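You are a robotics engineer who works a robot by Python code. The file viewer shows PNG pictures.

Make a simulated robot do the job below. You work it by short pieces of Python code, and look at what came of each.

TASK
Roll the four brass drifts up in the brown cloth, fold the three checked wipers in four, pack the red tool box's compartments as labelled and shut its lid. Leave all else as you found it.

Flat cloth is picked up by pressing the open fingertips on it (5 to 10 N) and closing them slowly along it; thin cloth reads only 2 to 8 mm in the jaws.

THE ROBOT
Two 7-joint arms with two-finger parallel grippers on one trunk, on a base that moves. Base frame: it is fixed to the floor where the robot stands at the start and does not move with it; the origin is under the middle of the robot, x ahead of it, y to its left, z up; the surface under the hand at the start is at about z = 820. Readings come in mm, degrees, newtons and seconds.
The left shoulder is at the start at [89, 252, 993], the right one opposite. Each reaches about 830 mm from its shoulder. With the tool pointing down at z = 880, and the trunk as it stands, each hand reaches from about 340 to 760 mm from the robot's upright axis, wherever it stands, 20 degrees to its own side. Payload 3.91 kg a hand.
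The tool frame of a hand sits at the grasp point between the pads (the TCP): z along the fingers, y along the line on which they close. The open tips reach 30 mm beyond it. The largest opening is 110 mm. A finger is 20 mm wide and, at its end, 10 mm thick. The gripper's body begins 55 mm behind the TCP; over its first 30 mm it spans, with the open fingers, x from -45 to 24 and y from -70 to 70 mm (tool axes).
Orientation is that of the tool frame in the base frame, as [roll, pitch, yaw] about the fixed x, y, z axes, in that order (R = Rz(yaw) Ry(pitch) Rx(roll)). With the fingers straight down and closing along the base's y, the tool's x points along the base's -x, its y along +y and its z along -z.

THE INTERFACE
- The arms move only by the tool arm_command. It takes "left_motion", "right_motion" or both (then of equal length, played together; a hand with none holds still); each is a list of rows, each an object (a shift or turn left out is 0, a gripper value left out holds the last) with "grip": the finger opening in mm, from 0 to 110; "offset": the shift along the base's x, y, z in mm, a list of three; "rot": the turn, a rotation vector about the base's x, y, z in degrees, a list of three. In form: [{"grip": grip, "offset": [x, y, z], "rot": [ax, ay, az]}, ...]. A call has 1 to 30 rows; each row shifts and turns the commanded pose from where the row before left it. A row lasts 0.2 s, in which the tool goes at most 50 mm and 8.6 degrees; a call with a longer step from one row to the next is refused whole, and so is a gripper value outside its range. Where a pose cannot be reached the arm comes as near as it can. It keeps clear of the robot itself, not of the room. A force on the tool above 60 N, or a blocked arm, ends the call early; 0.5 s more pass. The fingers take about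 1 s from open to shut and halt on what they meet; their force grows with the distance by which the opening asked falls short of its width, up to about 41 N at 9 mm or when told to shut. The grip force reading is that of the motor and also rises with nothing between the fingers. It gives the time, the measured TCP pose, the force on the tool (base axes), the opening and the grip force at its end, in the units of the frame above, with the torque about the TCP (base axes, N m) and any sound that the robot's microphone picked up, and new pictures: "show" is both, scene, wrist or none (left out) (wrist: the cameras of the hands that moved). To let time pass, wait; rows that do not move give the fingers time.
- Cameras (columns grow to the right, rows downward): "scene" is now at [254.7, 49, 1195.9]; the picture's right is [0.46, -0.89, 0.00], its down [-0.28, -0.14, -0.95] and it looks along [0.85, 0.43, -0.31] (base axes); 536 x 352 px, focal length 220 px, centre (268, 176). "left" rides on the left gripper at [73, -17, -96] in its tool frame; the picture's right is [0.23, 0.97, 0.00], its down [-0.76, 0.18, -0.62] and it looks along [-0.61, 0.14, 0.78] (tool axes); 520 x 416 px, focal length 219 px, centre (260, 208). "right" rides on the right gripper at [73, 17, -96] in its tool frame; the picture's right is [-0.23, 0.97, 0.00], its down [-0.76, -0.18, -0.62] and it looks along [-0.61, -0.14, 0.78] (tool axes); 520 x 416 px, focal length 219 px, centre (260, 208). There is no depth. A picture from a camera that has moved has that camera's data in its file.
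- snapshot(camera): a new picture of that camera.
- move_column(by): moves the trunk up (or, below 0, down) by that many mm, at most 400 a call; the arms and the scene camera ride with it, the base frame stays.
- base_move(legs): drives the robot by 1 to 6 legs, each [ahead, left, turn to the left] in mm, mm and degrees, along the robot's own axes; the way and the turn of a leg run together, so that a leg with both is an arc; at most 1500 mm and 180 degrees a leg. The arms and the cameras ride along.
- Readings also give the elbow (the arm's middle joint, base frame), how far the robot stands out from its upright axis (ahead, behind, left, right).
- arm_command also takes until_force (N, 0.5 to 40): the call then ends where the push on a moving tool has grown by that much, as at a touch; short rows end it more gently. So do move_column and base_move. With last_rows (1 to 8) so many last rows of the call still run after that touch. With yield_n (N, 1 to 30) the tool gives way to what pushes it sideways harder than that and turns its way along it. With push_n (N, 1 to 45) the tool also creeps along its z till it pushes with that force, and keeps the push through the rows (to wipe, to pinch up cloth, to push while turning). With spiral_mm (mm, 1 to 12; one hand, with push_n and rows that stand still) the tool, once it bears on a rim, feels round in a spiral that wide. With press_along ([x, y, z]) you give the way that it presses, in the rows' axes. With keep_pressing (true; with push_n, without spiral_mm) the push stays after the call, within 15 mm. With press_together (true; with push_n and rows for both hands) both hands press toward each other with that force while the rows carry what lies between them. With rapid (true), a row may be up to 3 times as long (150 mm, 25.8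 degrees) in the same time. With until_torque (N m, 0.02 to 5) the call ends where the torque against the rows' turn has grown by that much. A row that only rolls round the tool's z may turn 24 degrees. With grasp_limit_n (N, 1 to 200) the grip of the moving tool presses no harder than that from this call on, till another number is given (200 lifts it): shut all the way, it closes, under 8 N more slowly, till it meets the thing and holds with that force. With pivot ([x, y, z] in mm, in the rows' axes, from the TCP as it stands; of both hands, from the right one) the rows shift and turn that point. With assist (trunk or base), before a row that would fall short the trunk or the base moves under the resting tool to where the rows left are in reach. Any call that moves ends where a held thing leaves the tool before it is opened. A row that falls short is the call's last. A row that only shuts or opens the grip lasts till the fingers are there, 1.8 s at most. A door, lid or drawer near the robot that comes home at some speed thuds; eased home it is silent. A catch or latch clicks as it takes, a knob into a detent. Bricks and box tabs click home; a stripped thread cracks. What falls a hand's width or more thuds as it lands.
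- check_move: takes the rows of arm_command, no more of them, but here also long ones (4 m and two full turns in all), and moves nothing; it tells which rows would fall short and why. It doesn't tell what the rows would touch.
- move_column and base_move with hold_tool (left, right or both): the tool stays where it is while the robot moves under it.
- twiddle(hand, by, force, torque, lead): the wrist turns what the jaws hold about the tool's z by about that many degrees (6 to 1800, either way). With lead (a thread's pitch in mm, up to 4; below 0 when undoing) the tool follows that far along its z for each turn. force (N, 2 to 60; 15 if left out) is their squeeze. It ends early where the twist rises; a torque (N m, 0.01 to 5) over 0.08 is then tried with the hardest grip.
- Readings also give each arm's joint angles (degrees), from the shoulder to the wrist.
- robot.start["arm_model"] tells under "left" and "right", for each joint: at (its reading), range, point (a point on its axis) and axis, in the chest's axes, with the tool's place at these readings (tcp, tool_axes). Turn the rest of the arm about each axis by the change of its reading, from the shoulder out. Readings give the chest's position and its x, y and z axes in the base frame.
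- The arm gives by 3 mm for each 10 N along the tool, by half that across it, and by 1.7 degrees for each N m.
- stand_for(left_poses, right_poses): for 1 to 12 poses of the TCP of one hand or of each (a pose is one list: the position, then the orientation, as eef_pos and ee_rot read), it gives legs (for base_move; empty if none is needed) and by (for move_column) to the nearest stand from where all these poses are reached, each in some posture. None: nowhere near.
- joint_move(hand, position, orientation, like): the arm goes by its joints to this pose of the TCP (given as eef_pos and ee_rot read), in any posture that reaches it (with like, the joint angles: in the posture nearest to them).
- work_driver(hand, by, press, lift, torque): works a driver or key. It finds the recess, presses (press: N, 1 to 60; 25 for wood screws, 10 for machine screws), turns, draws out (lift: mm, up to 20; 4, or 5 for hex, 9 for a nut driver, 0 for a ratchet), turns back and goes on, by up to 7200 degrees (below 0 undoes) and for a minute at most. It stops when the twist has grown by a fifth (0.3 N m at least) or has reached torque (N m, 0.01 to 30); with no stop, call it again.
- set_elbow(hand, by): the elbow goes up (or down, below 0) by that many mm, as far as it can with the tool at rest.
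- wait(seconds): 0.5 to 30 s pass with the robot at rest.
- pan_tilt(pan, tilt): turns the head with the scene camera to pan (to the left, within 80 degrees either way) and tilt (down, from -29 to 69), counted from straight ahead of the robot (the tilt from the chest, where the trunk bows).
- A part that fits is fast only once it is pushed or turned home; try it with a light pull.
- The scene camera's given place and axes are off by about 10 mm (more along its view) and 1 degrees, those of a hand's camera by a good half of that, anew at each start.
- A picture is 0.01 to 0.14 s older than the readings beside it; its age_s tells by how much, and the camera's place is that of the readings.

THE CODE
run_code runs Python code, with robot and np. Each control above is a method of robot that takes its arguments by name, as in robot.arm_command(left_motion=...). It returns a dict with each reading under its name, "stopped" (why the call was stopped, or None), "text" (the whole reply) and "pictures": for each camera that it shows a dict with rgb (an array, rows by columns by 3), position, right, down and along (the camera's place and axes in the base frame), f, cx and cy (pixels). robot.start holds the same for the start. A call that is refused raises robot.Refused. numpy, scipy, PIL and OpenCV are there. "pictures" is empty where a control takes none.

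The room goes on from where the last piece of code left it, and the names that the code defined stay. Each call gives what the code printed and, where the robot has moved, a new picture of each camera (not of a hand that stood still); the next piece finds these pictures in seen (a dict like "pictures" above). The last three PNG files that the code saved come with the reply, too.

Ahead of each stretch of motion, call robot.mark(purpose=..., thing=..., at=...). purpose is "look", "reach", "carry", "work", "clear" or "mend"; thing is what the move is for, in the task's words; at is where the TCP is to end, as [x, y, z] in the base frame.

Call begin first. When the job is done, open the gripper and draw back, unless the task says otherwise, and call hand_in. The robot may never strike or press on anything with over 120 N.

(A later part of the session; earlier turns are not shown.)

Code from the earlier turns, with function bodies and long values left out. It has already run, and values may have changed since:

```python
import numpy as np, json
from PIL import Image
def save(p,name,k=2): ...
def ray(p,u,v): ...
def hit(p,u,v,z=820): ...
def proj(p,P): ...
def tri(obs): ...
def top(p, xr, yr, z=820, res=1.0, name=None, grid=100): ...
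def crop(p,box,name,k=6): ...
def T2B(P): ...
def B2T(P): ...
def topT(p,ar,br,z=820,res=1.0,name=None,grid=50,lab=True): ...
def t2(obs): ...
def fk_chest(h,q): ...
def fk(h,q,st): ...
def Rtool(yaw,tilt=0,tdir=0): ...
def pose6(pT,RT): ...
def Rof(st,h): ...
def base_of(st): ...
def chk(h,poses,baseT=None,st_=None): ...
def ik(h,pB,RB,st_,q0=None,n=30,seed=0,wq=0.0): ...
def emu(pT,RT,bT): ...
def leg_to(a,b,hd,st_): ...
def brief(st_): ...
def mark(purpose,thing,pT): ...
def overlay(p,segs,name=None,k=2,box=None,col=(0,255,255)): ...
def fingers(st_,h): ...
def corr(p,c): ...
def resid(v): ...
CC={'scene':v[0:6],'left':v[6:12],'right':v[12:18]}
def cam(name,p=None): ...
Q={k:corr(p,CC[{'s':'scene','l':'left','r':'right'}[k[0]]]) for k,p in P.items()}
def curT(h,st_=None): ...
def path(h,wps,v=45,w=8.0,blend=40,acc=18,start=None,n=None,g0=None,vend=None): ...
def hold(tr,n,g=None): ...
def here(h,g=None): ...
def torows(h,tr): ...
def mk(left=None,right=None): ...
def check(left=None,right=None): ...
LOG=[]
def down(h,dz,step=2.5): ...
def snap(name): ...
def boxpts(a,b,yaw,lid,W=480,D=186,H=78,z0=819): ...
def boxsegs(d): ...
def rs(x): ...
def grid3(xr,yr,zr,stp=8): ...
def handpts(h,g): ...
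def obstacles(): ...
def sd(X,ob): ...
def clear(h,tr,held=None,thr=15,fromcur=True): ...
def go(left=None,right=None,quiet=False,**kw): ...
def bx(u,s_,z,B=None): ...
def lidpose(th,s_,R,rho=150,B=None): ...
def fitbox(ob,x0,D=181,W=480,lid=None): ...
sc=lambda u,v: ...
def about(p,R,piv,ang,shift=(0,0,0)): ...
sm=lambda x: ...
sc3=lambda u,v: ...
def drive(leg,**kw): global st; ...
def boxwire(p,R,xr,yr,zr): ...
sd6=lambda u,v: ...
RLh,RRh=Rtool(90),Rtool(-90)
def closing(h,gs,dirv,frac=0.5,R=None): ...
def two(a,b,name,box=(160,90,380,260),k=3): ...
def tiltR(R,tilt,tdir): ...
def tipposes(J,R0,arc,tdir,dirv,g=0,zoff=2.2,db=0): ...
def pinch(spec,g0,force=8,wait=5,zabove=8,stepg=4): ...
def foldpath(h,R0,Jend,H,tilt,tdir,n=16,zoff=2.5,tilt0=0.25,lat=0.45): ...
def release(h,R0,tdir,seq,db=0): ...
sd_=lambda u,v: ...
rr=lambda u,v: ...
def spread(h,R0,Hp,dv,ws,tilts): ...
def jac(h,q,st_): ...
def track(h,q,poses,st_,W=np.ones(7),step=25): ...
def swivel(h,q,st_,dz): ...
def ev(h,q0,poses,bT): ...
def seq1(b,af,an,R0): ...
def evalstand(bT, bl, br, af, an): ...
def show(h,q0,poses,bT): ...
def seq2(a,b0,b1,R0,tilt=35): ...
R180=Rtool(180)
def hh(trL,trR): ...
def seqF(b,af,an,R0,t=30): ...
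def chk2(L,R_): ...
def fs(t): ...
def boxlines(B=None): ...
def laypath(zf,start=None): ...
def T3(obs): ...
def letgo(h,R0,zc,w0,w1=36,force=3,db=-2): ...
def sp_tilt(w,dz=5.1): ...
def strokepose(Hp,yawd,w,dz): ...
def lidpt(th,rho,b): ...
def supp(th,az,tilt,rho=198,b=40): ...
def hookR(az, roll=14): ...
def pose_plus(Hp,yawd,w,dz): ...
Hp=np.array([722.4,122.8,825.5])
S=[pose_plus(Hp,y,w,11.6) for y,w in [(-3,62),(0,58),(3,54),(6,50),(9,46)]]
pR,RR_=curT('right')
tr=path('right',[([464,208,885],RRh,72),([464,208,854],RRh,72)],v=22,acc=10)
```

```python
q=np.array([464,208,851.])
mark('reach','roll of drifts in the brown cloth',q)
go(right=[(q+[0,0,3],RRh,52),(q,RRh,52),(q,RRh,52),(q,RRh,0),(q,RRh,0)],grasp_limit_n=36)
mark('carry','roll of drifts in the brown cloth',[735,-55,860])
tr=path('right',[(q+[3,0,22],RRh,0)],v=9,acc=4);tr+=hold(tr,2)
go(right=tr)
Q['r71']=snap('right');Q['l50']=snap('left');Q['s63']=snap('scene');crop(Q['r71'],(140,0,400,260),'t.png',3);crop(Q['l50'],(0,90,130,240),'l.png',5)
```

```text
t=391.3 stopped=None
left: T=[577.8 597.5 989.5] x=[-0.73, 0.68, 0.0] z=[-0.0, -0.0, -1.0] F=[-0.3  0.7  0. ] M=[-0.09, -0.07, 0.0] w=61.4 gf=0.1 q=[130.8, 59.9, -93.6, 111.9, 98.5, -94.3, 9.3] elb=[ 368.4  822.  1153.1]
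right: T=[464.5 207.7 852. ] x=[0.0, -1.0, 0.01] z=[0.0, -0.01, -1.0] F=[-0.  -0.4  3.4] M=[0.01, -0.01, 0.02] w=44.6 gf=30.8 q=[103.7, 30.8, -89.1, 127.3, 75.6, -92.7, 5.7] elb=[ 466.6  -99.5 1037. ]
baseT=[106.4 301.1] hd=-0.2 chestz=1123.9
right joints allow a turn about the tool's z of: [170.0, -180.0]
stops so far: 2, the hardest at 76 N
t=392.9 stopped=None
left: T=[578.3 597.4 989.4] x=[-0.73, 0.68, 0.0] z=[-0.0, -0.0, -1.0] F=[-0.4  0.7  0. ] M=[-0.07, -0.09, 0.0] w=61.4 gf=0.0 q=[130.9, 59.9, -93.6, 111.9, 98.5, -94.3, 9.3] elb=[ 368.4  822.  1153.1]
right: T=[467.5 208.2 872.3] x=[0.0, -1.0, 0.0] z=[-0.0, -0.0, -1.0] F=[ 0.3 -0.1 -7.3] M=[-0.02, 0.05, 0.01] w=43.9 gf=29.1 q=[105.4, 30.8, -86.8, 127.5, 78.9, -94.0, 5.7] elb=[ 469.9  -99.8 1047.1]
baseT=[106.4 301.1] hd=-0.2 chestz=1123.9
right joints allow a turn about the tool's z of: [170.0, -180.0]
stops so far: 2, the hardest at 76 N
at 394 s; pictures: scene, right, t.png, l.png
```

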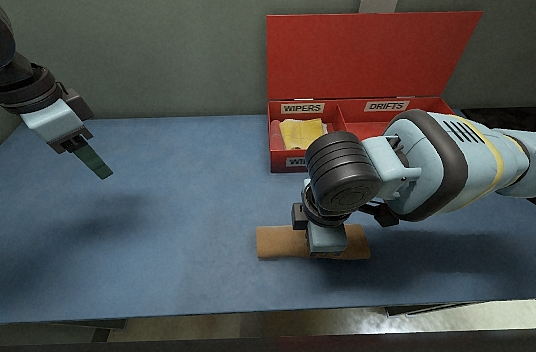

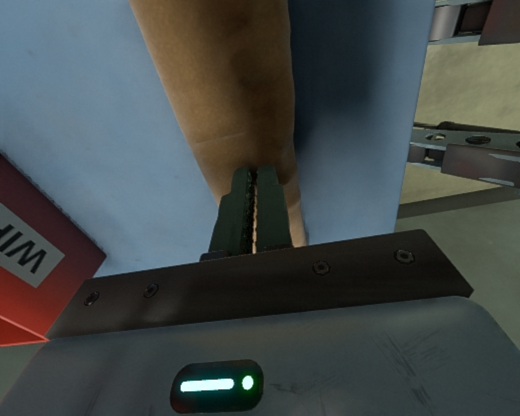

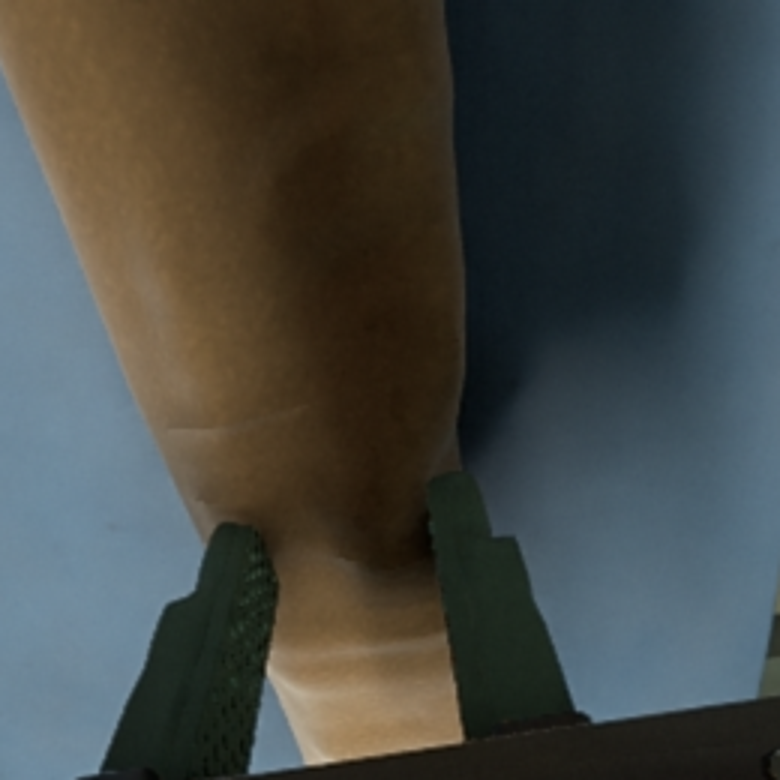

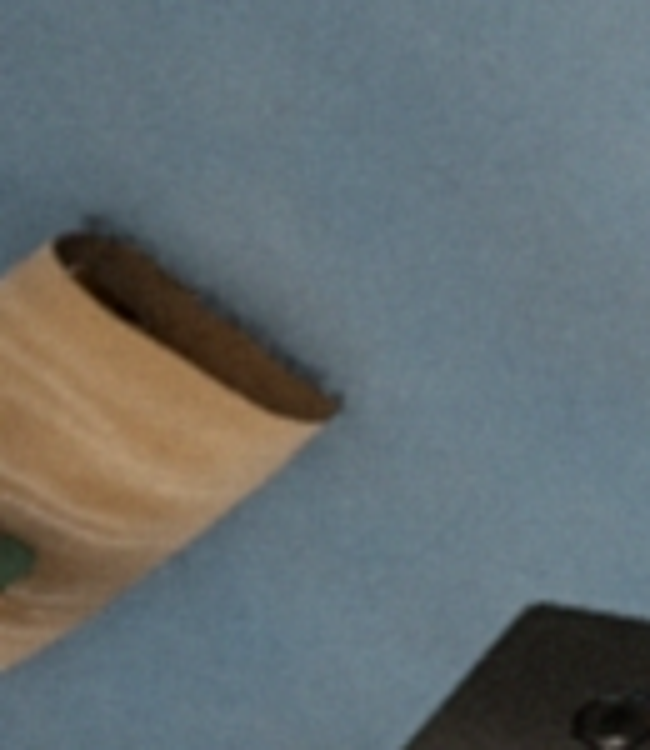

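```python
r_=robot.snapshot(camera='right');Q['r72']=corr(r_['pictures']['right'],CC['right']);print(r_['text'][:900])
Q['s64']=snap('scene');Q['l51']=snap('left')
a_=topT(Q['s64'],(400,560),(60,360),z=830,res=0.3,grid=20);b_=topT(Q['r72'],(400,560),(60,360),z=830,res=0.3,grid=20)
Image.fromarray(np.vstack([a_,b_])).save('t.png')
a_=np.array(Image.fromarray(Q['l48']['rgb']).crop((0,120,80,190)).resize((720,630),Image.LANCZOS));b_=np.array(Image.fromarray(Q['l51']['rgb']).crop((0,120,80,190)).resize((720,630),Image.LANCZOS))
g=lambda im:np.clip(255*(im/255.)**0.6,0,255).astype(np.uint8)
Image.fromarray(np.hstack([g(a_),g(b_)])).save('l.png')
print(LOG[-1]['text'])
```

```text
taken
time_s: 392.9
left_eef_pos: [332.5, 762.1, 989.4]
left_ee_rot: [-179.8, -0.2, 157.3]
left_force: [-0.6, 0.5, 0.0]
left_mean force: [-0.53, 0.63, 0.0]
left_moment: [-0.07, -0.09, 0.0]
left_grip_width: 61.4
left_grip_force: 0.0
left_joint angles: [130.9, 59.9, -93.6, 111.9, 98.5, -94.3, 9.3]
left_elbow: [57.2, 899.0, 1153.1]
right_eef_pos: [365.0, 358.7, 872.3]
right_ee_rot: [179.8, 0.0, -69.4]
right_force: [0.3, 0.0, -7.3]
right_mean force: [0.34, -0.01, -7.39]
right_moment: [-0.02, 0.05, 0.01]
right_grip_width: 43.9
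right_grip_force: 29.1
right_joint angles: [105.4, 30.8, -86.8, 127.5, 78.9, -94.0, 5.7]
right_elbow: [475.1, 71.1, 1047.1]
right joints allow a turn about the tool's z of: [170.0, -180.0]
trunk travel left (down, up): [-378.0, 137.0]
robot x, y, heading: [-5.8, 319.3, 20.3]
stands out: [520.0, 300.0, 590.0, 460.0]
chest position: [45.7, 335.4, 1123.9]
chest axes: [[0.8228, 0.3039, -0.4803], [-0.3464, 0.9381, 0.0001], [0.4505, 0.1663, 0.8771]]
head pan, tilt: [-1.7, 53.7]
stops so far: 2, the hardest at 76 N
at 394 s; pictures: t.png, l.png
```

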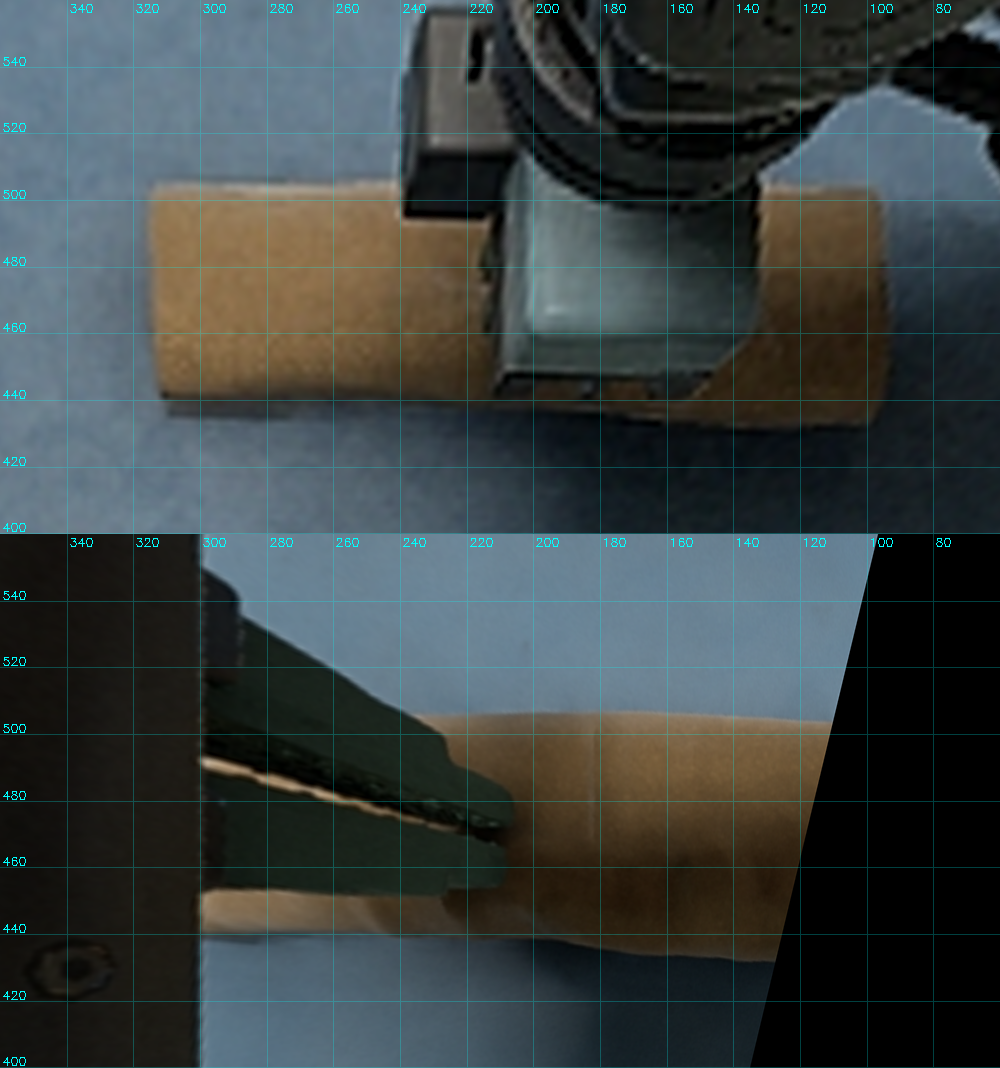

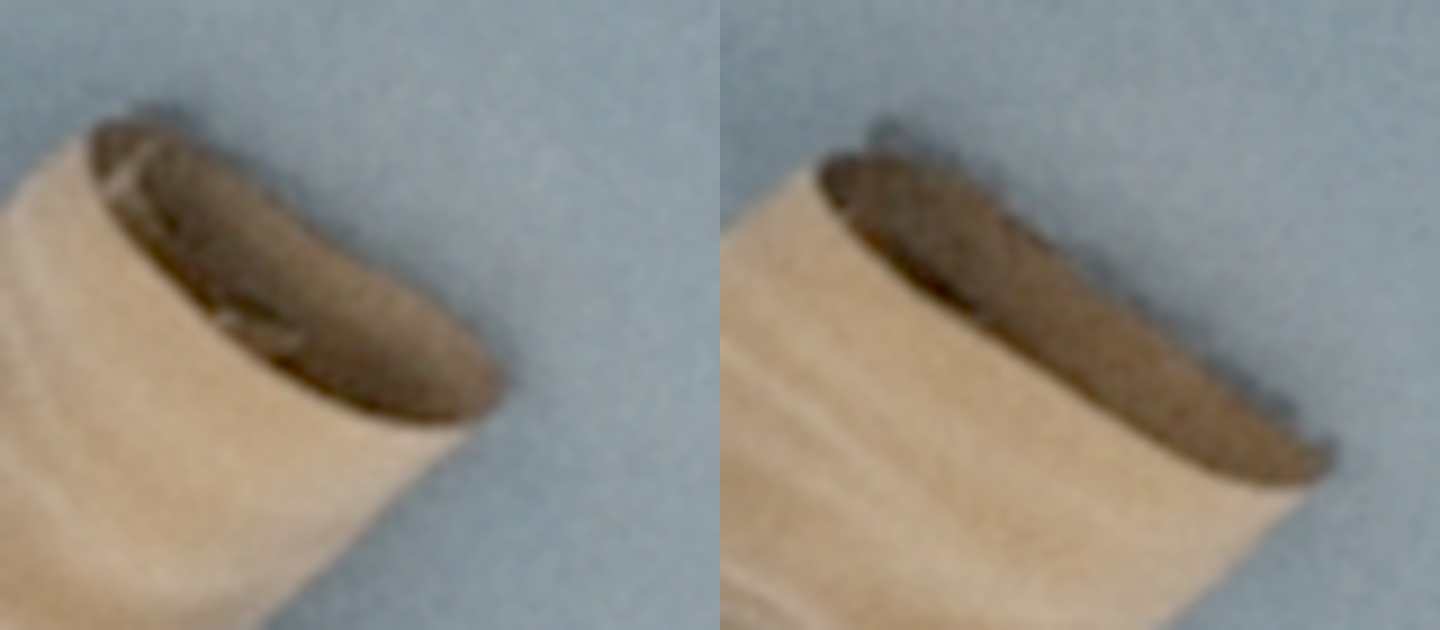

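```python
q=np.array([472,207,850.8])
mark('mend','roll of drifts in the brown cloth',q)
tr=[(np.array([468,208,877.]),RRh,20),(np.array([470,207,879.]),RRh,55),(np.array([472,207,878.]),RRh,86),(np.array([472,207,868.]),RRh,86),(np.array([472,207,857.]),RRh,86),(q,RRh,86),(q,RRh,86)]
go(right=tr,grasp_limit_n=200)
Q['r73']=snap('right')
go(right=[(q,RRh,0)]*4)
Q['r74']=snap('right');Q['l52']=snap('left');two(Q['r73'],Q['r74'],'t.png',(120,0,400,260),2)
Image.fromarray(g(np.array(Image.fromarray(Q['l52']['rgb']).crop((0,120,80,190)).resize((720,630),Image.LANCZOS)))).save('l.png')
```

```text
t=395.5 stopped=None
left: T=[578.  597.4 989.4] x=[-0.73, 0.68, 0.0] z=[-0.0, -0.0, -1.0] F=[-0.4  0.7  0. ] M=[-0.07, -0.08, 0.0] w=61.4 gf=0.1 q=[130.9, 59.9, -93.6, 111.9, 98.5, -94.3, 9.3] elb=[ 368.4  822.  1153.1]
right: T=[471.2 207.2 850.3] x=[-0.01, -1.0, -0.0] z=[0.0, 0.0, -1.0] F=[ 0.1 -0.1  0.1] M=[0.03, 0.02, 0.01] w=86.5 gf=0.0 q=[104.1, 31.1, -89.5, 126.2, 75.7, -91.6, 4.8] elb=[ 466.8 -101.7 1039. ]
baseT=[106.4 301.1] hd=-0.2 chestz=1123.7
right joints allow a turn about the tool's z of: [170.0, -180.0]
stops so far: 2, the hardest at 76 N
t=396.6 stopped=None
left: T=[578.  597.4 989.4] x=[-0.73, 0.68, 0.0] z=[-0.0, -0.0, -1.0] F=[-0.3  0.7  0. ] M=[-0.08, -0.07, 0.0] w=61.4 gf=0.0 q=[130.9, 59.9, -93.6, 111.9, 98.5, -94.3, 9.3] elb=[ 368.4  822.  1153.1]
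right: T=[472.  207.3 851.2] x=[0.0, -1.0, -0.0] z=[0.0, 0.0, -1.0] F=[-0.  -0.1  0. ] M=[0.03, 0.01, 0.01] w=57.1 gf=41.1 q=[104.2, 31.2, -89.4, 126.2, 75.7, -91.6, 4.4] elb=[ 466.8 -101.7 1039. ]
baseT=[106.4 301.1] hd=-0.2 chestz=1123.7
right joints allow a turn about the tool's z of: [170.0, -180.0]
stops so far: 2, the hardest at 76 N
at 397 s; pictures: scene, right, t.png, l.png
```

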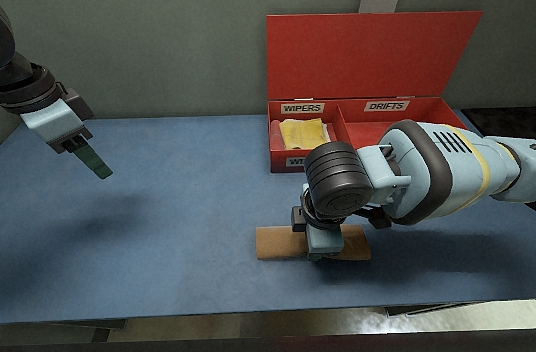

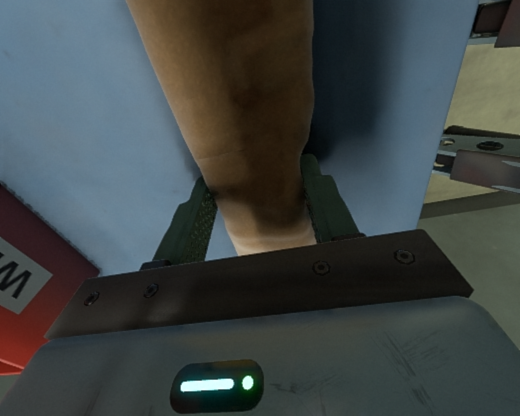

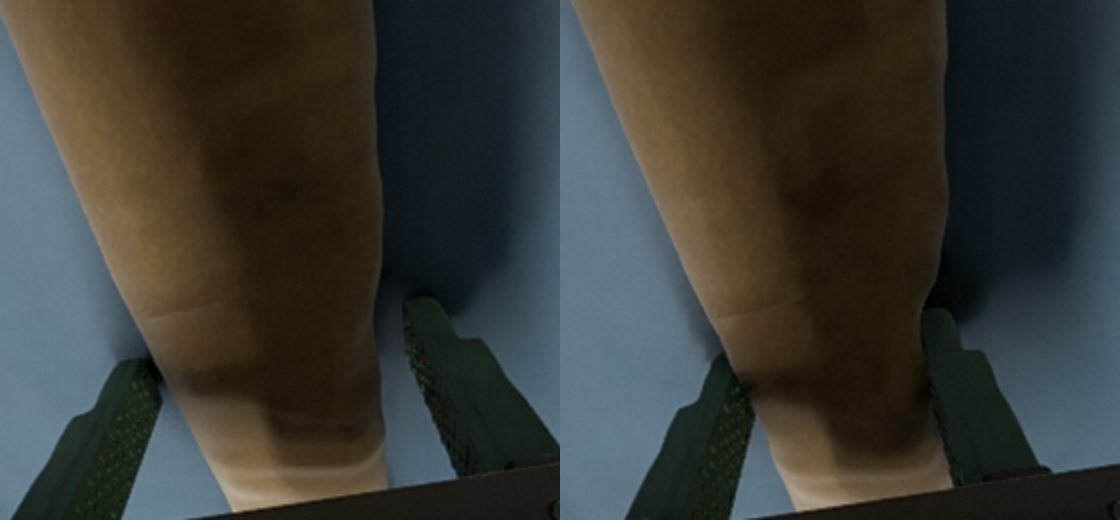

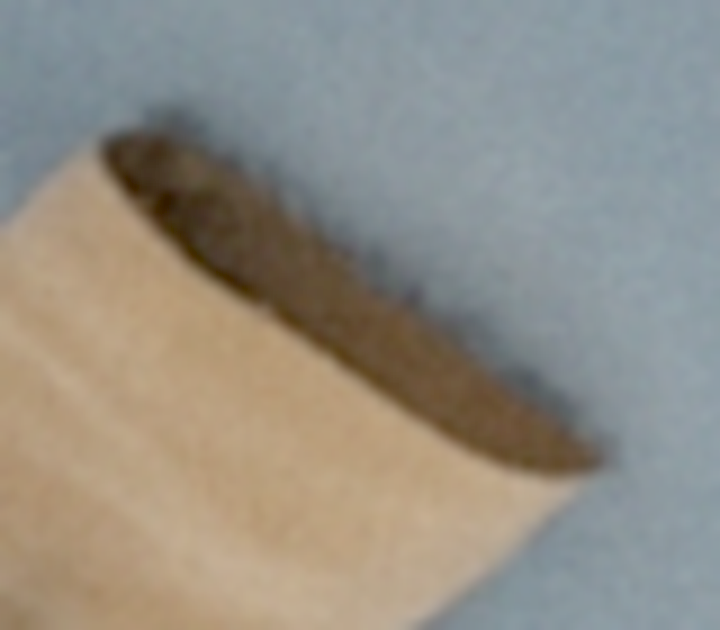

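```python
tr=[(q+[0,0,1.5],RRh,0),(q+[0,0,3.5],RRh,0)];tr+=hold(tr,8)
go(right=tr)
for i in range(2):
    r_=robot.wait(seconds=1.0);st=r_;print(r_['time_s'],r_['right_grip_width'],r_['right_grip_force'],B2T(r_['right_force']))
    if r_['right_grip_width']<50: break
Q['r75']=snap('right');crop(Q['r75'],(120,0,400,260),'t.png',3)
```

```text
t=398.7 stopped=None
left: T=[578.3 597.3 989.3] x=[-0.73, 0.68, 0.0] z=[-0.0, -0.0, -1.0] F=[-0.1  0.6  0. ] M=[-0.06, -0.05, 0.0] w=61.4 gf=0.1 q=[130.9, 59.9, -93.6, 111.9, 98.5, -94.3, 9.3] elb=[ 368.4  822.  1153.1]
right: T=[472.2 207.  852.3] x=[0.0, -1.0, 0.01] z=[0.0, -0.01, -1.0] F=[ 0.1 -0.1 -6.8] M=[0.01, 0.02, 0.02] w=57.1 gf=41.1 q=[104.4, 30.9, -89.4, 126.1, 76.0, -92.1, 4.6] elb=[ 467.6 -100.2 1039.9]
baseT=[106.4 301.1] hd=-0.2 chestz=1123.7
right joints allow a turn about the tool's z of: [170.0, -180.0]
stops so far: 2, the hardest at 76 N
399.7 57.1 40.8 [ 0.1 -0.3 -6.8]
400.7 57.1 40.6 [ 0.  -0.2 -6.7]
at 401 s; pictures: scene, t.png
```

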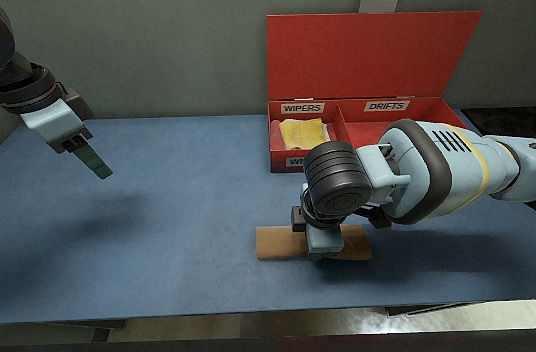

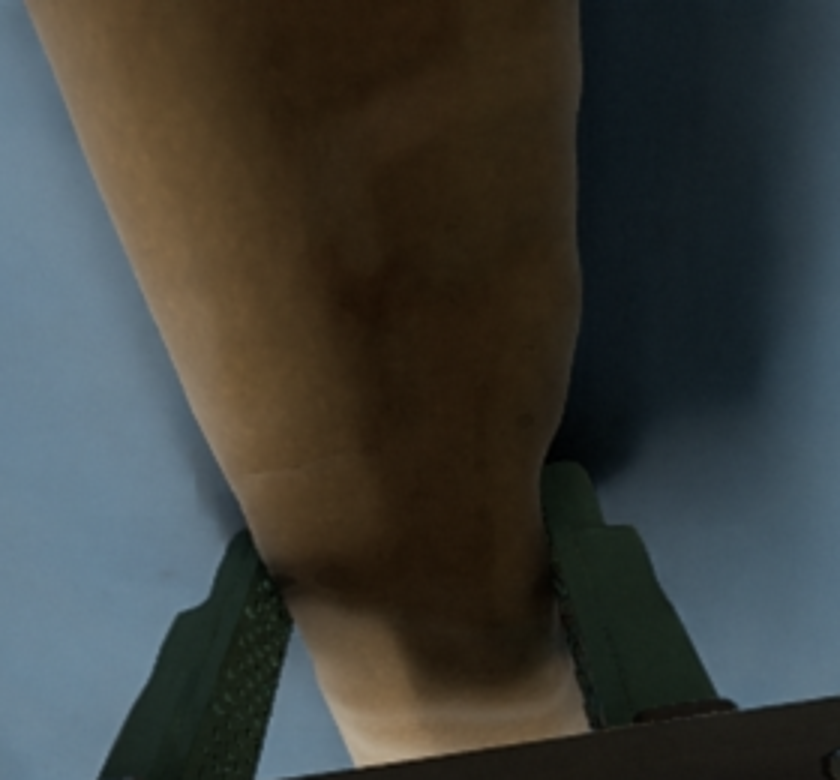

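```python
ROLL=grid3((-112,112),(-36,36),(0,62),10)
mark('carry','roll of drifts in the brown cloth',[735,-55,860])
tr=path('right',[([476,202,872],RRh,0),([575,-55,876],RRh,0)],v=28,acc=6,blend=15);tr+=hold(tr,3)
clear('right',tr,held=grid3((-112,112),(-36,36),(0,30),10),thr=30)
if check(right=tr):
    go(right=tr)
    Q['r76']=snap('right');Q['s65']=snap('scene');crop(Q['s65'],(330,120,536,260),'s.png',5);crop(Q['r76'],(120,0,400,260),'t.png',3)
```

```text
right clearance: {'fing-table': (7.9, 1), 'held-table': (7.4, 1)}
rows 19 every row is in reach
t=404.6 stopped=None
left: T=[578.4 597.2 989.3] x=[-0.73, 0.68, 0.0] z=[-0.0, -0.0, -1.0] F=[-0.2  0.6  0.5] M=[-0.06, -0.06, 0.01] w=61.4 gf=0.1 q=[130.9, 59.9, -93.5, 111.9, 98.5, -94.4, 9.3] elb=[ 368.4  822.  1153.1]
right: T=[574.2 -55.9 877.9] x=[0.0, -1.0, -0.0] z=[0.0, 0.0, -1.0] F=[ 0.3 -0.1 -7.6] M=[-0.03, 0.03, 0.01] w=57.1 gf=40.8 q=[106.2, 66.5, -82.7, 111.1, 83.8, -87.7, -45.9] elb=[ 332.  -248.  1082.9]
baseT=[106.4 301.1] hd=-0.2 chestz=1123.2
right joints allow a turn about the tool's z of: [210.0, -120.0]
stops so far: 2, the hardest at 76 N
at 405 s; pictures: scene, right, s.png, t.png
```

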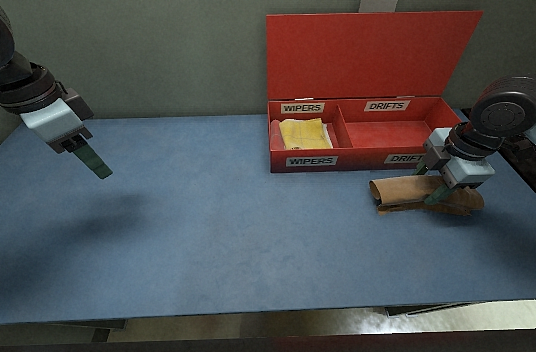

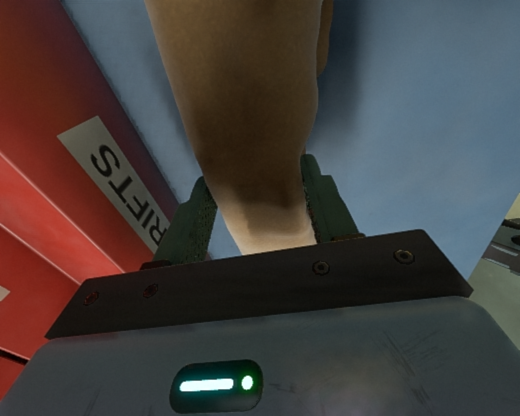

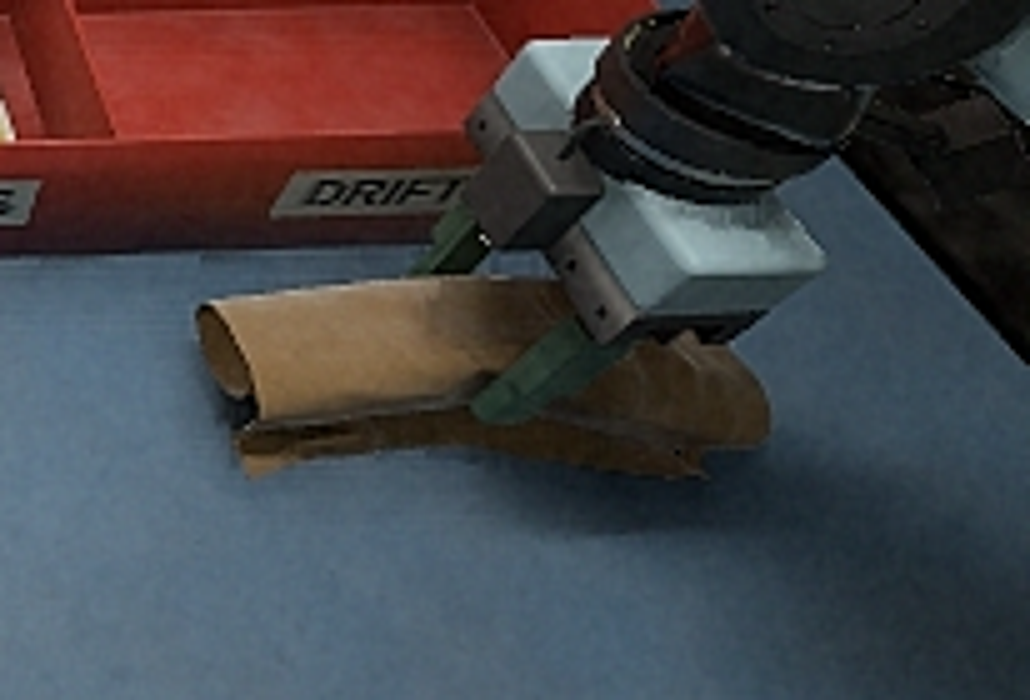

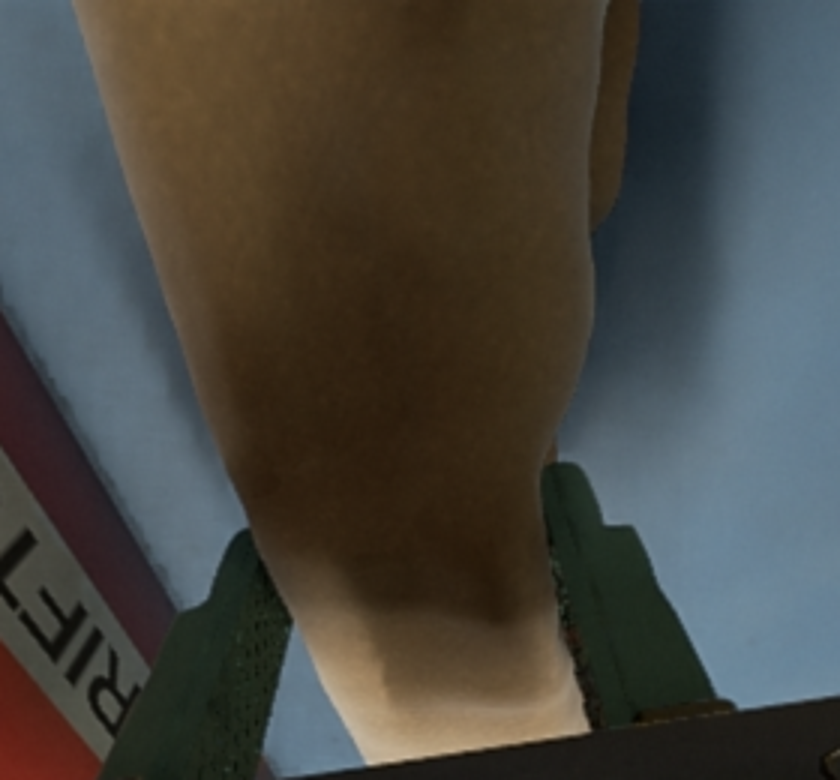

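```python
w=[([580,-56,975],RRh,0),([758,-56,975],RRh,0),([761,-56,884],RRh,0)]
tr=path('right',w,v=32,acc=7,blend=42)
tr2=path('right',[([742,-56,875],RRh,0),([718,-56,864],RRh,0)],v=11,acc=7,blend=10,start=tr[-1][:2],g0=0)
res=clear('right',tr+tr2,thr=20);res2=clear('right',(tr+tr2)[2:-6],held=ROLL,thr=25,fromcur=False)
ok=min(v[0] for (k,m),v in res2.items() if k=='held' and m!='table')>6 and min(v[0] for (k,m),v in res.items() if m!='table')>5
print(ok,len(tr),len(tr2))
if ok and check(right=tr+tr2):
    go(right=tr+tr2)
    Q['r77']=snap('right');Q['s66']=snap('scene');crop(Q['s66'],(320,70,500,190),'s.png',6);crop(Q['r77'],(100,0,420,260),'t.png',3)
```

```text
right clearance: {'fing-table': (16.0, 22), 'body-lid': (15.9, 16)}
right clearance: {'body-lid': (15.9, 13), 'held-front': (15.2, 4), 'held-div': (24.7, 9), 'held-table': (4.0, 13)}
True 16 6
rows 22 every row is in reach
t=407.3 stopped=stopped in row 11 (right hand): the held thing left the tool; the commanded pose is now the measured one
left: T=[577.7 597.2 989.6] x=[-0.73, 0.68, 0.0] z=[-0.0, -0.0, -1.0] F=[-0.1  0.8  0.3] M=[-0.1, -0.06, 0.0] w=61.4 gf=0.1 q=[131.1, 59.9, -93.5, 112.0, 98.6, -94.5, 9.3] elb=[ 369.1  821.9 1151.9]
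right: T=[735.  -55.4 971. ] x=[0.0, -1.0, 0.0] z=[-0.0, -0.0, -1.0] F=[0.3 0.1 0.1] M=[-0.01, 0.05, 0.02] w=0.0 gf=28.6 q=[119.4, 41.3, -81.8, 65.9, 86.9, -98.0, -66.0] elb=[ 445.8 -152.9 1120. ]
baseT=[106.3 301.1] hd=-0.2 chestz=1122.4
right joints allow a turn about the tool's z of: [240.0, -100.0]
heard: thud, thud
stops so far: 2, the hardest at 76 N
stopped in row 11 (right hand): the held thing left the tool; the commanded pose is now the measured one
Traceback (most recent call last):
  File "code158", line 8, in <module>
    go(right=tr+tr2)
    ~~^^^^^^^^^^^^^^
  File "code27", line 44, in go
    if bad: raise RuntimeError('unexpected stop')
            ^^^^^^^^^^^^^^^^^^^^^^^^^^^^^^^^^^^^^
RuntimeError: unexpected stop
at 407 s; pictures: scene, right
```

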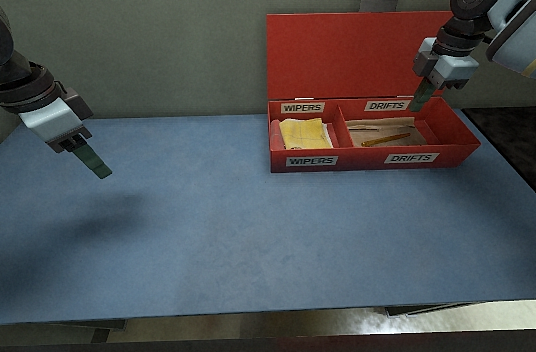

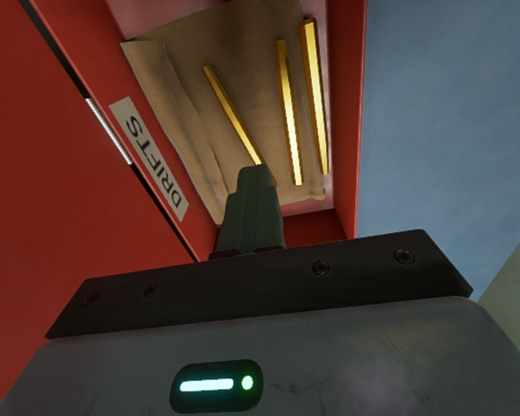

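```python
Q['r77']=snap('right');Q['s66']=snap('scene');Q['l53']=snap('left')
crop(Q['s66'],(320,80,500,190),'s.png',7);crop(Q['r77'],(100,0,380,260),'t.png',4)
topT(Q['r77'],(630,870),(-220,110),z=826,res=0.3,grid=20,name='u.png')
print(np.round(B2T(Q['r77']['position'])))
```

```text
[ 715. -129. 1068.]
at 408 s; pictures: s.png, t.png, u.png
```

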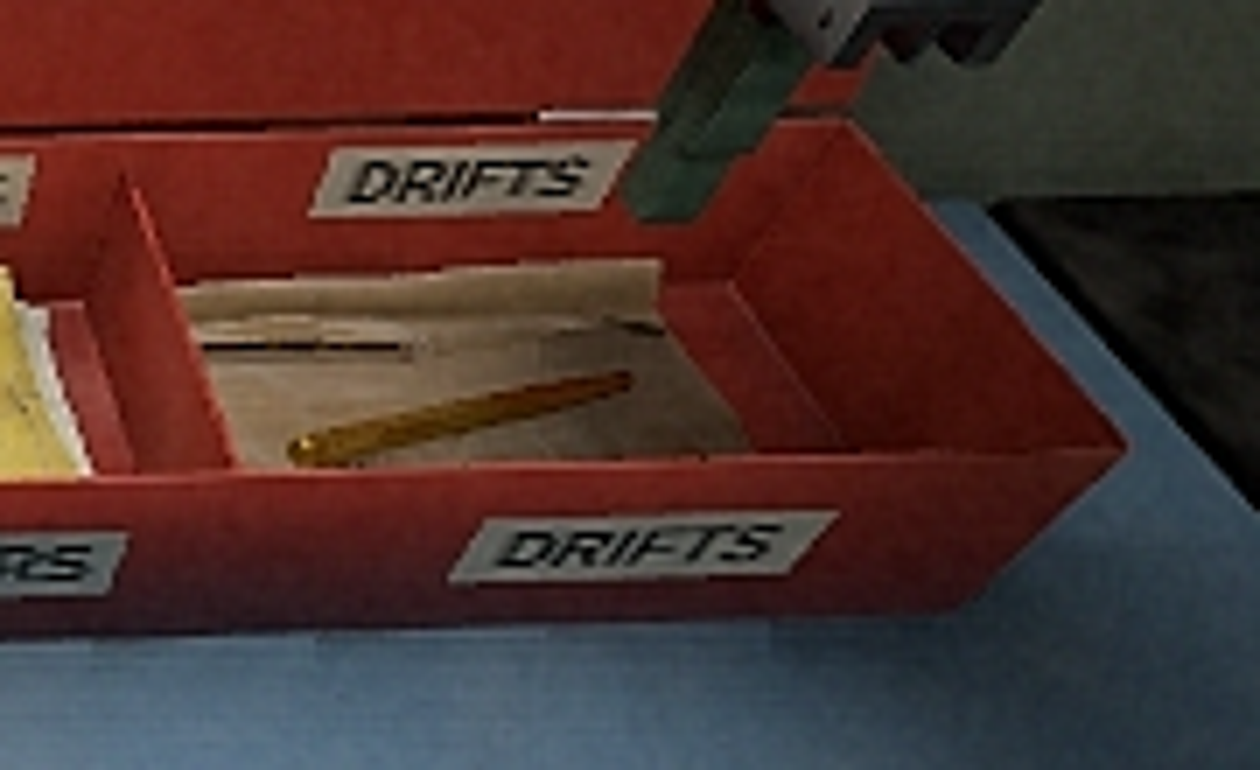

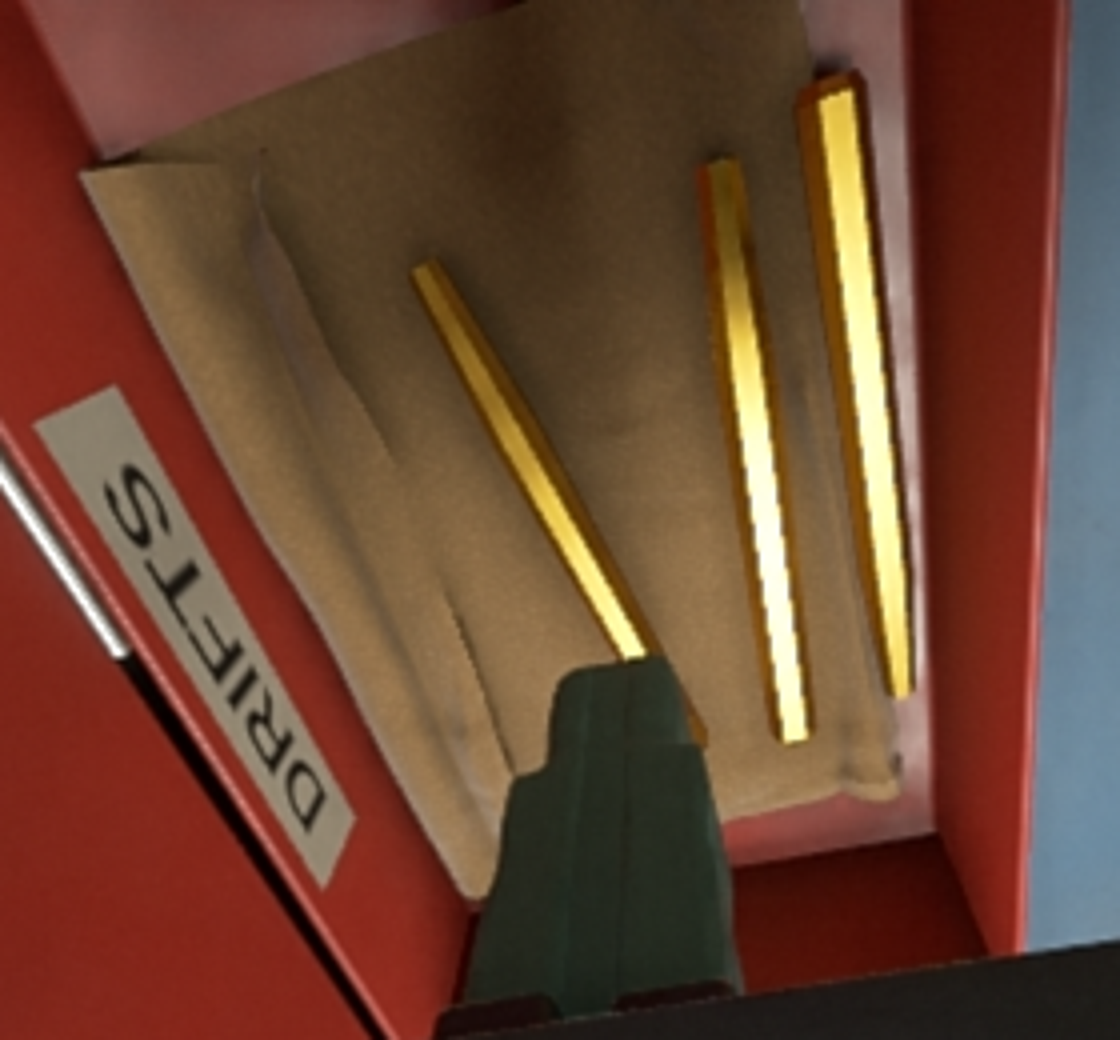

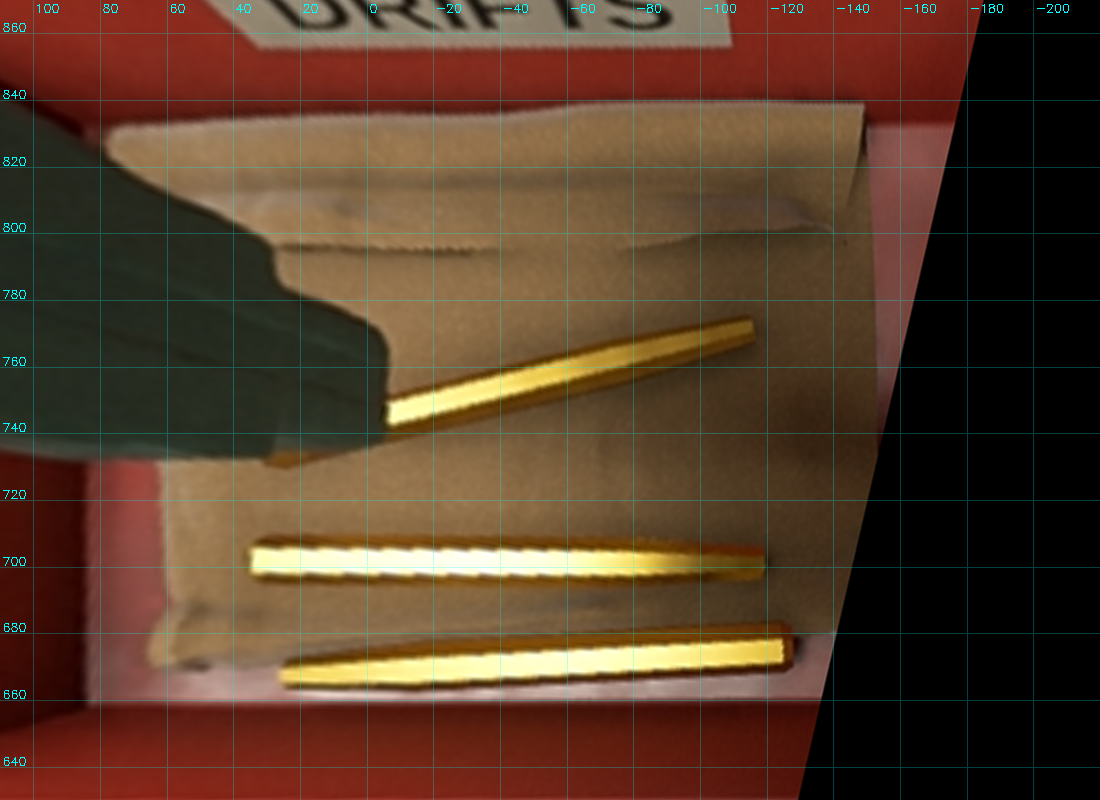

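```python
def avg(name,n=8):
    ps=[snap(name) for _ in range(n)];p=dict(ps[0]);p['rgb']=np.mean([x['rgb'].astype(float) for x in ps],0).round().astype(np.uint8);return p
Q['s67']=avg('scene');Q['r78']=avg('right');Q['l54']=avg('left')
Image.fromarray(g(Q['s67']['rgb'])).resize((1608,1056),Image.LANCZOS).save('s.png')
Image.fromarray(g(Q['r78']['rgb'])).resize((1300,1040),Image.LANCZOS).save('t.png')
Image.fromarray(g(Q['l54']['rgb'])).resize((1040,832),Image.LANCZOS).save('l.png')
```

```text
at 408 s; pictures: s.png, t.png, l.png
```

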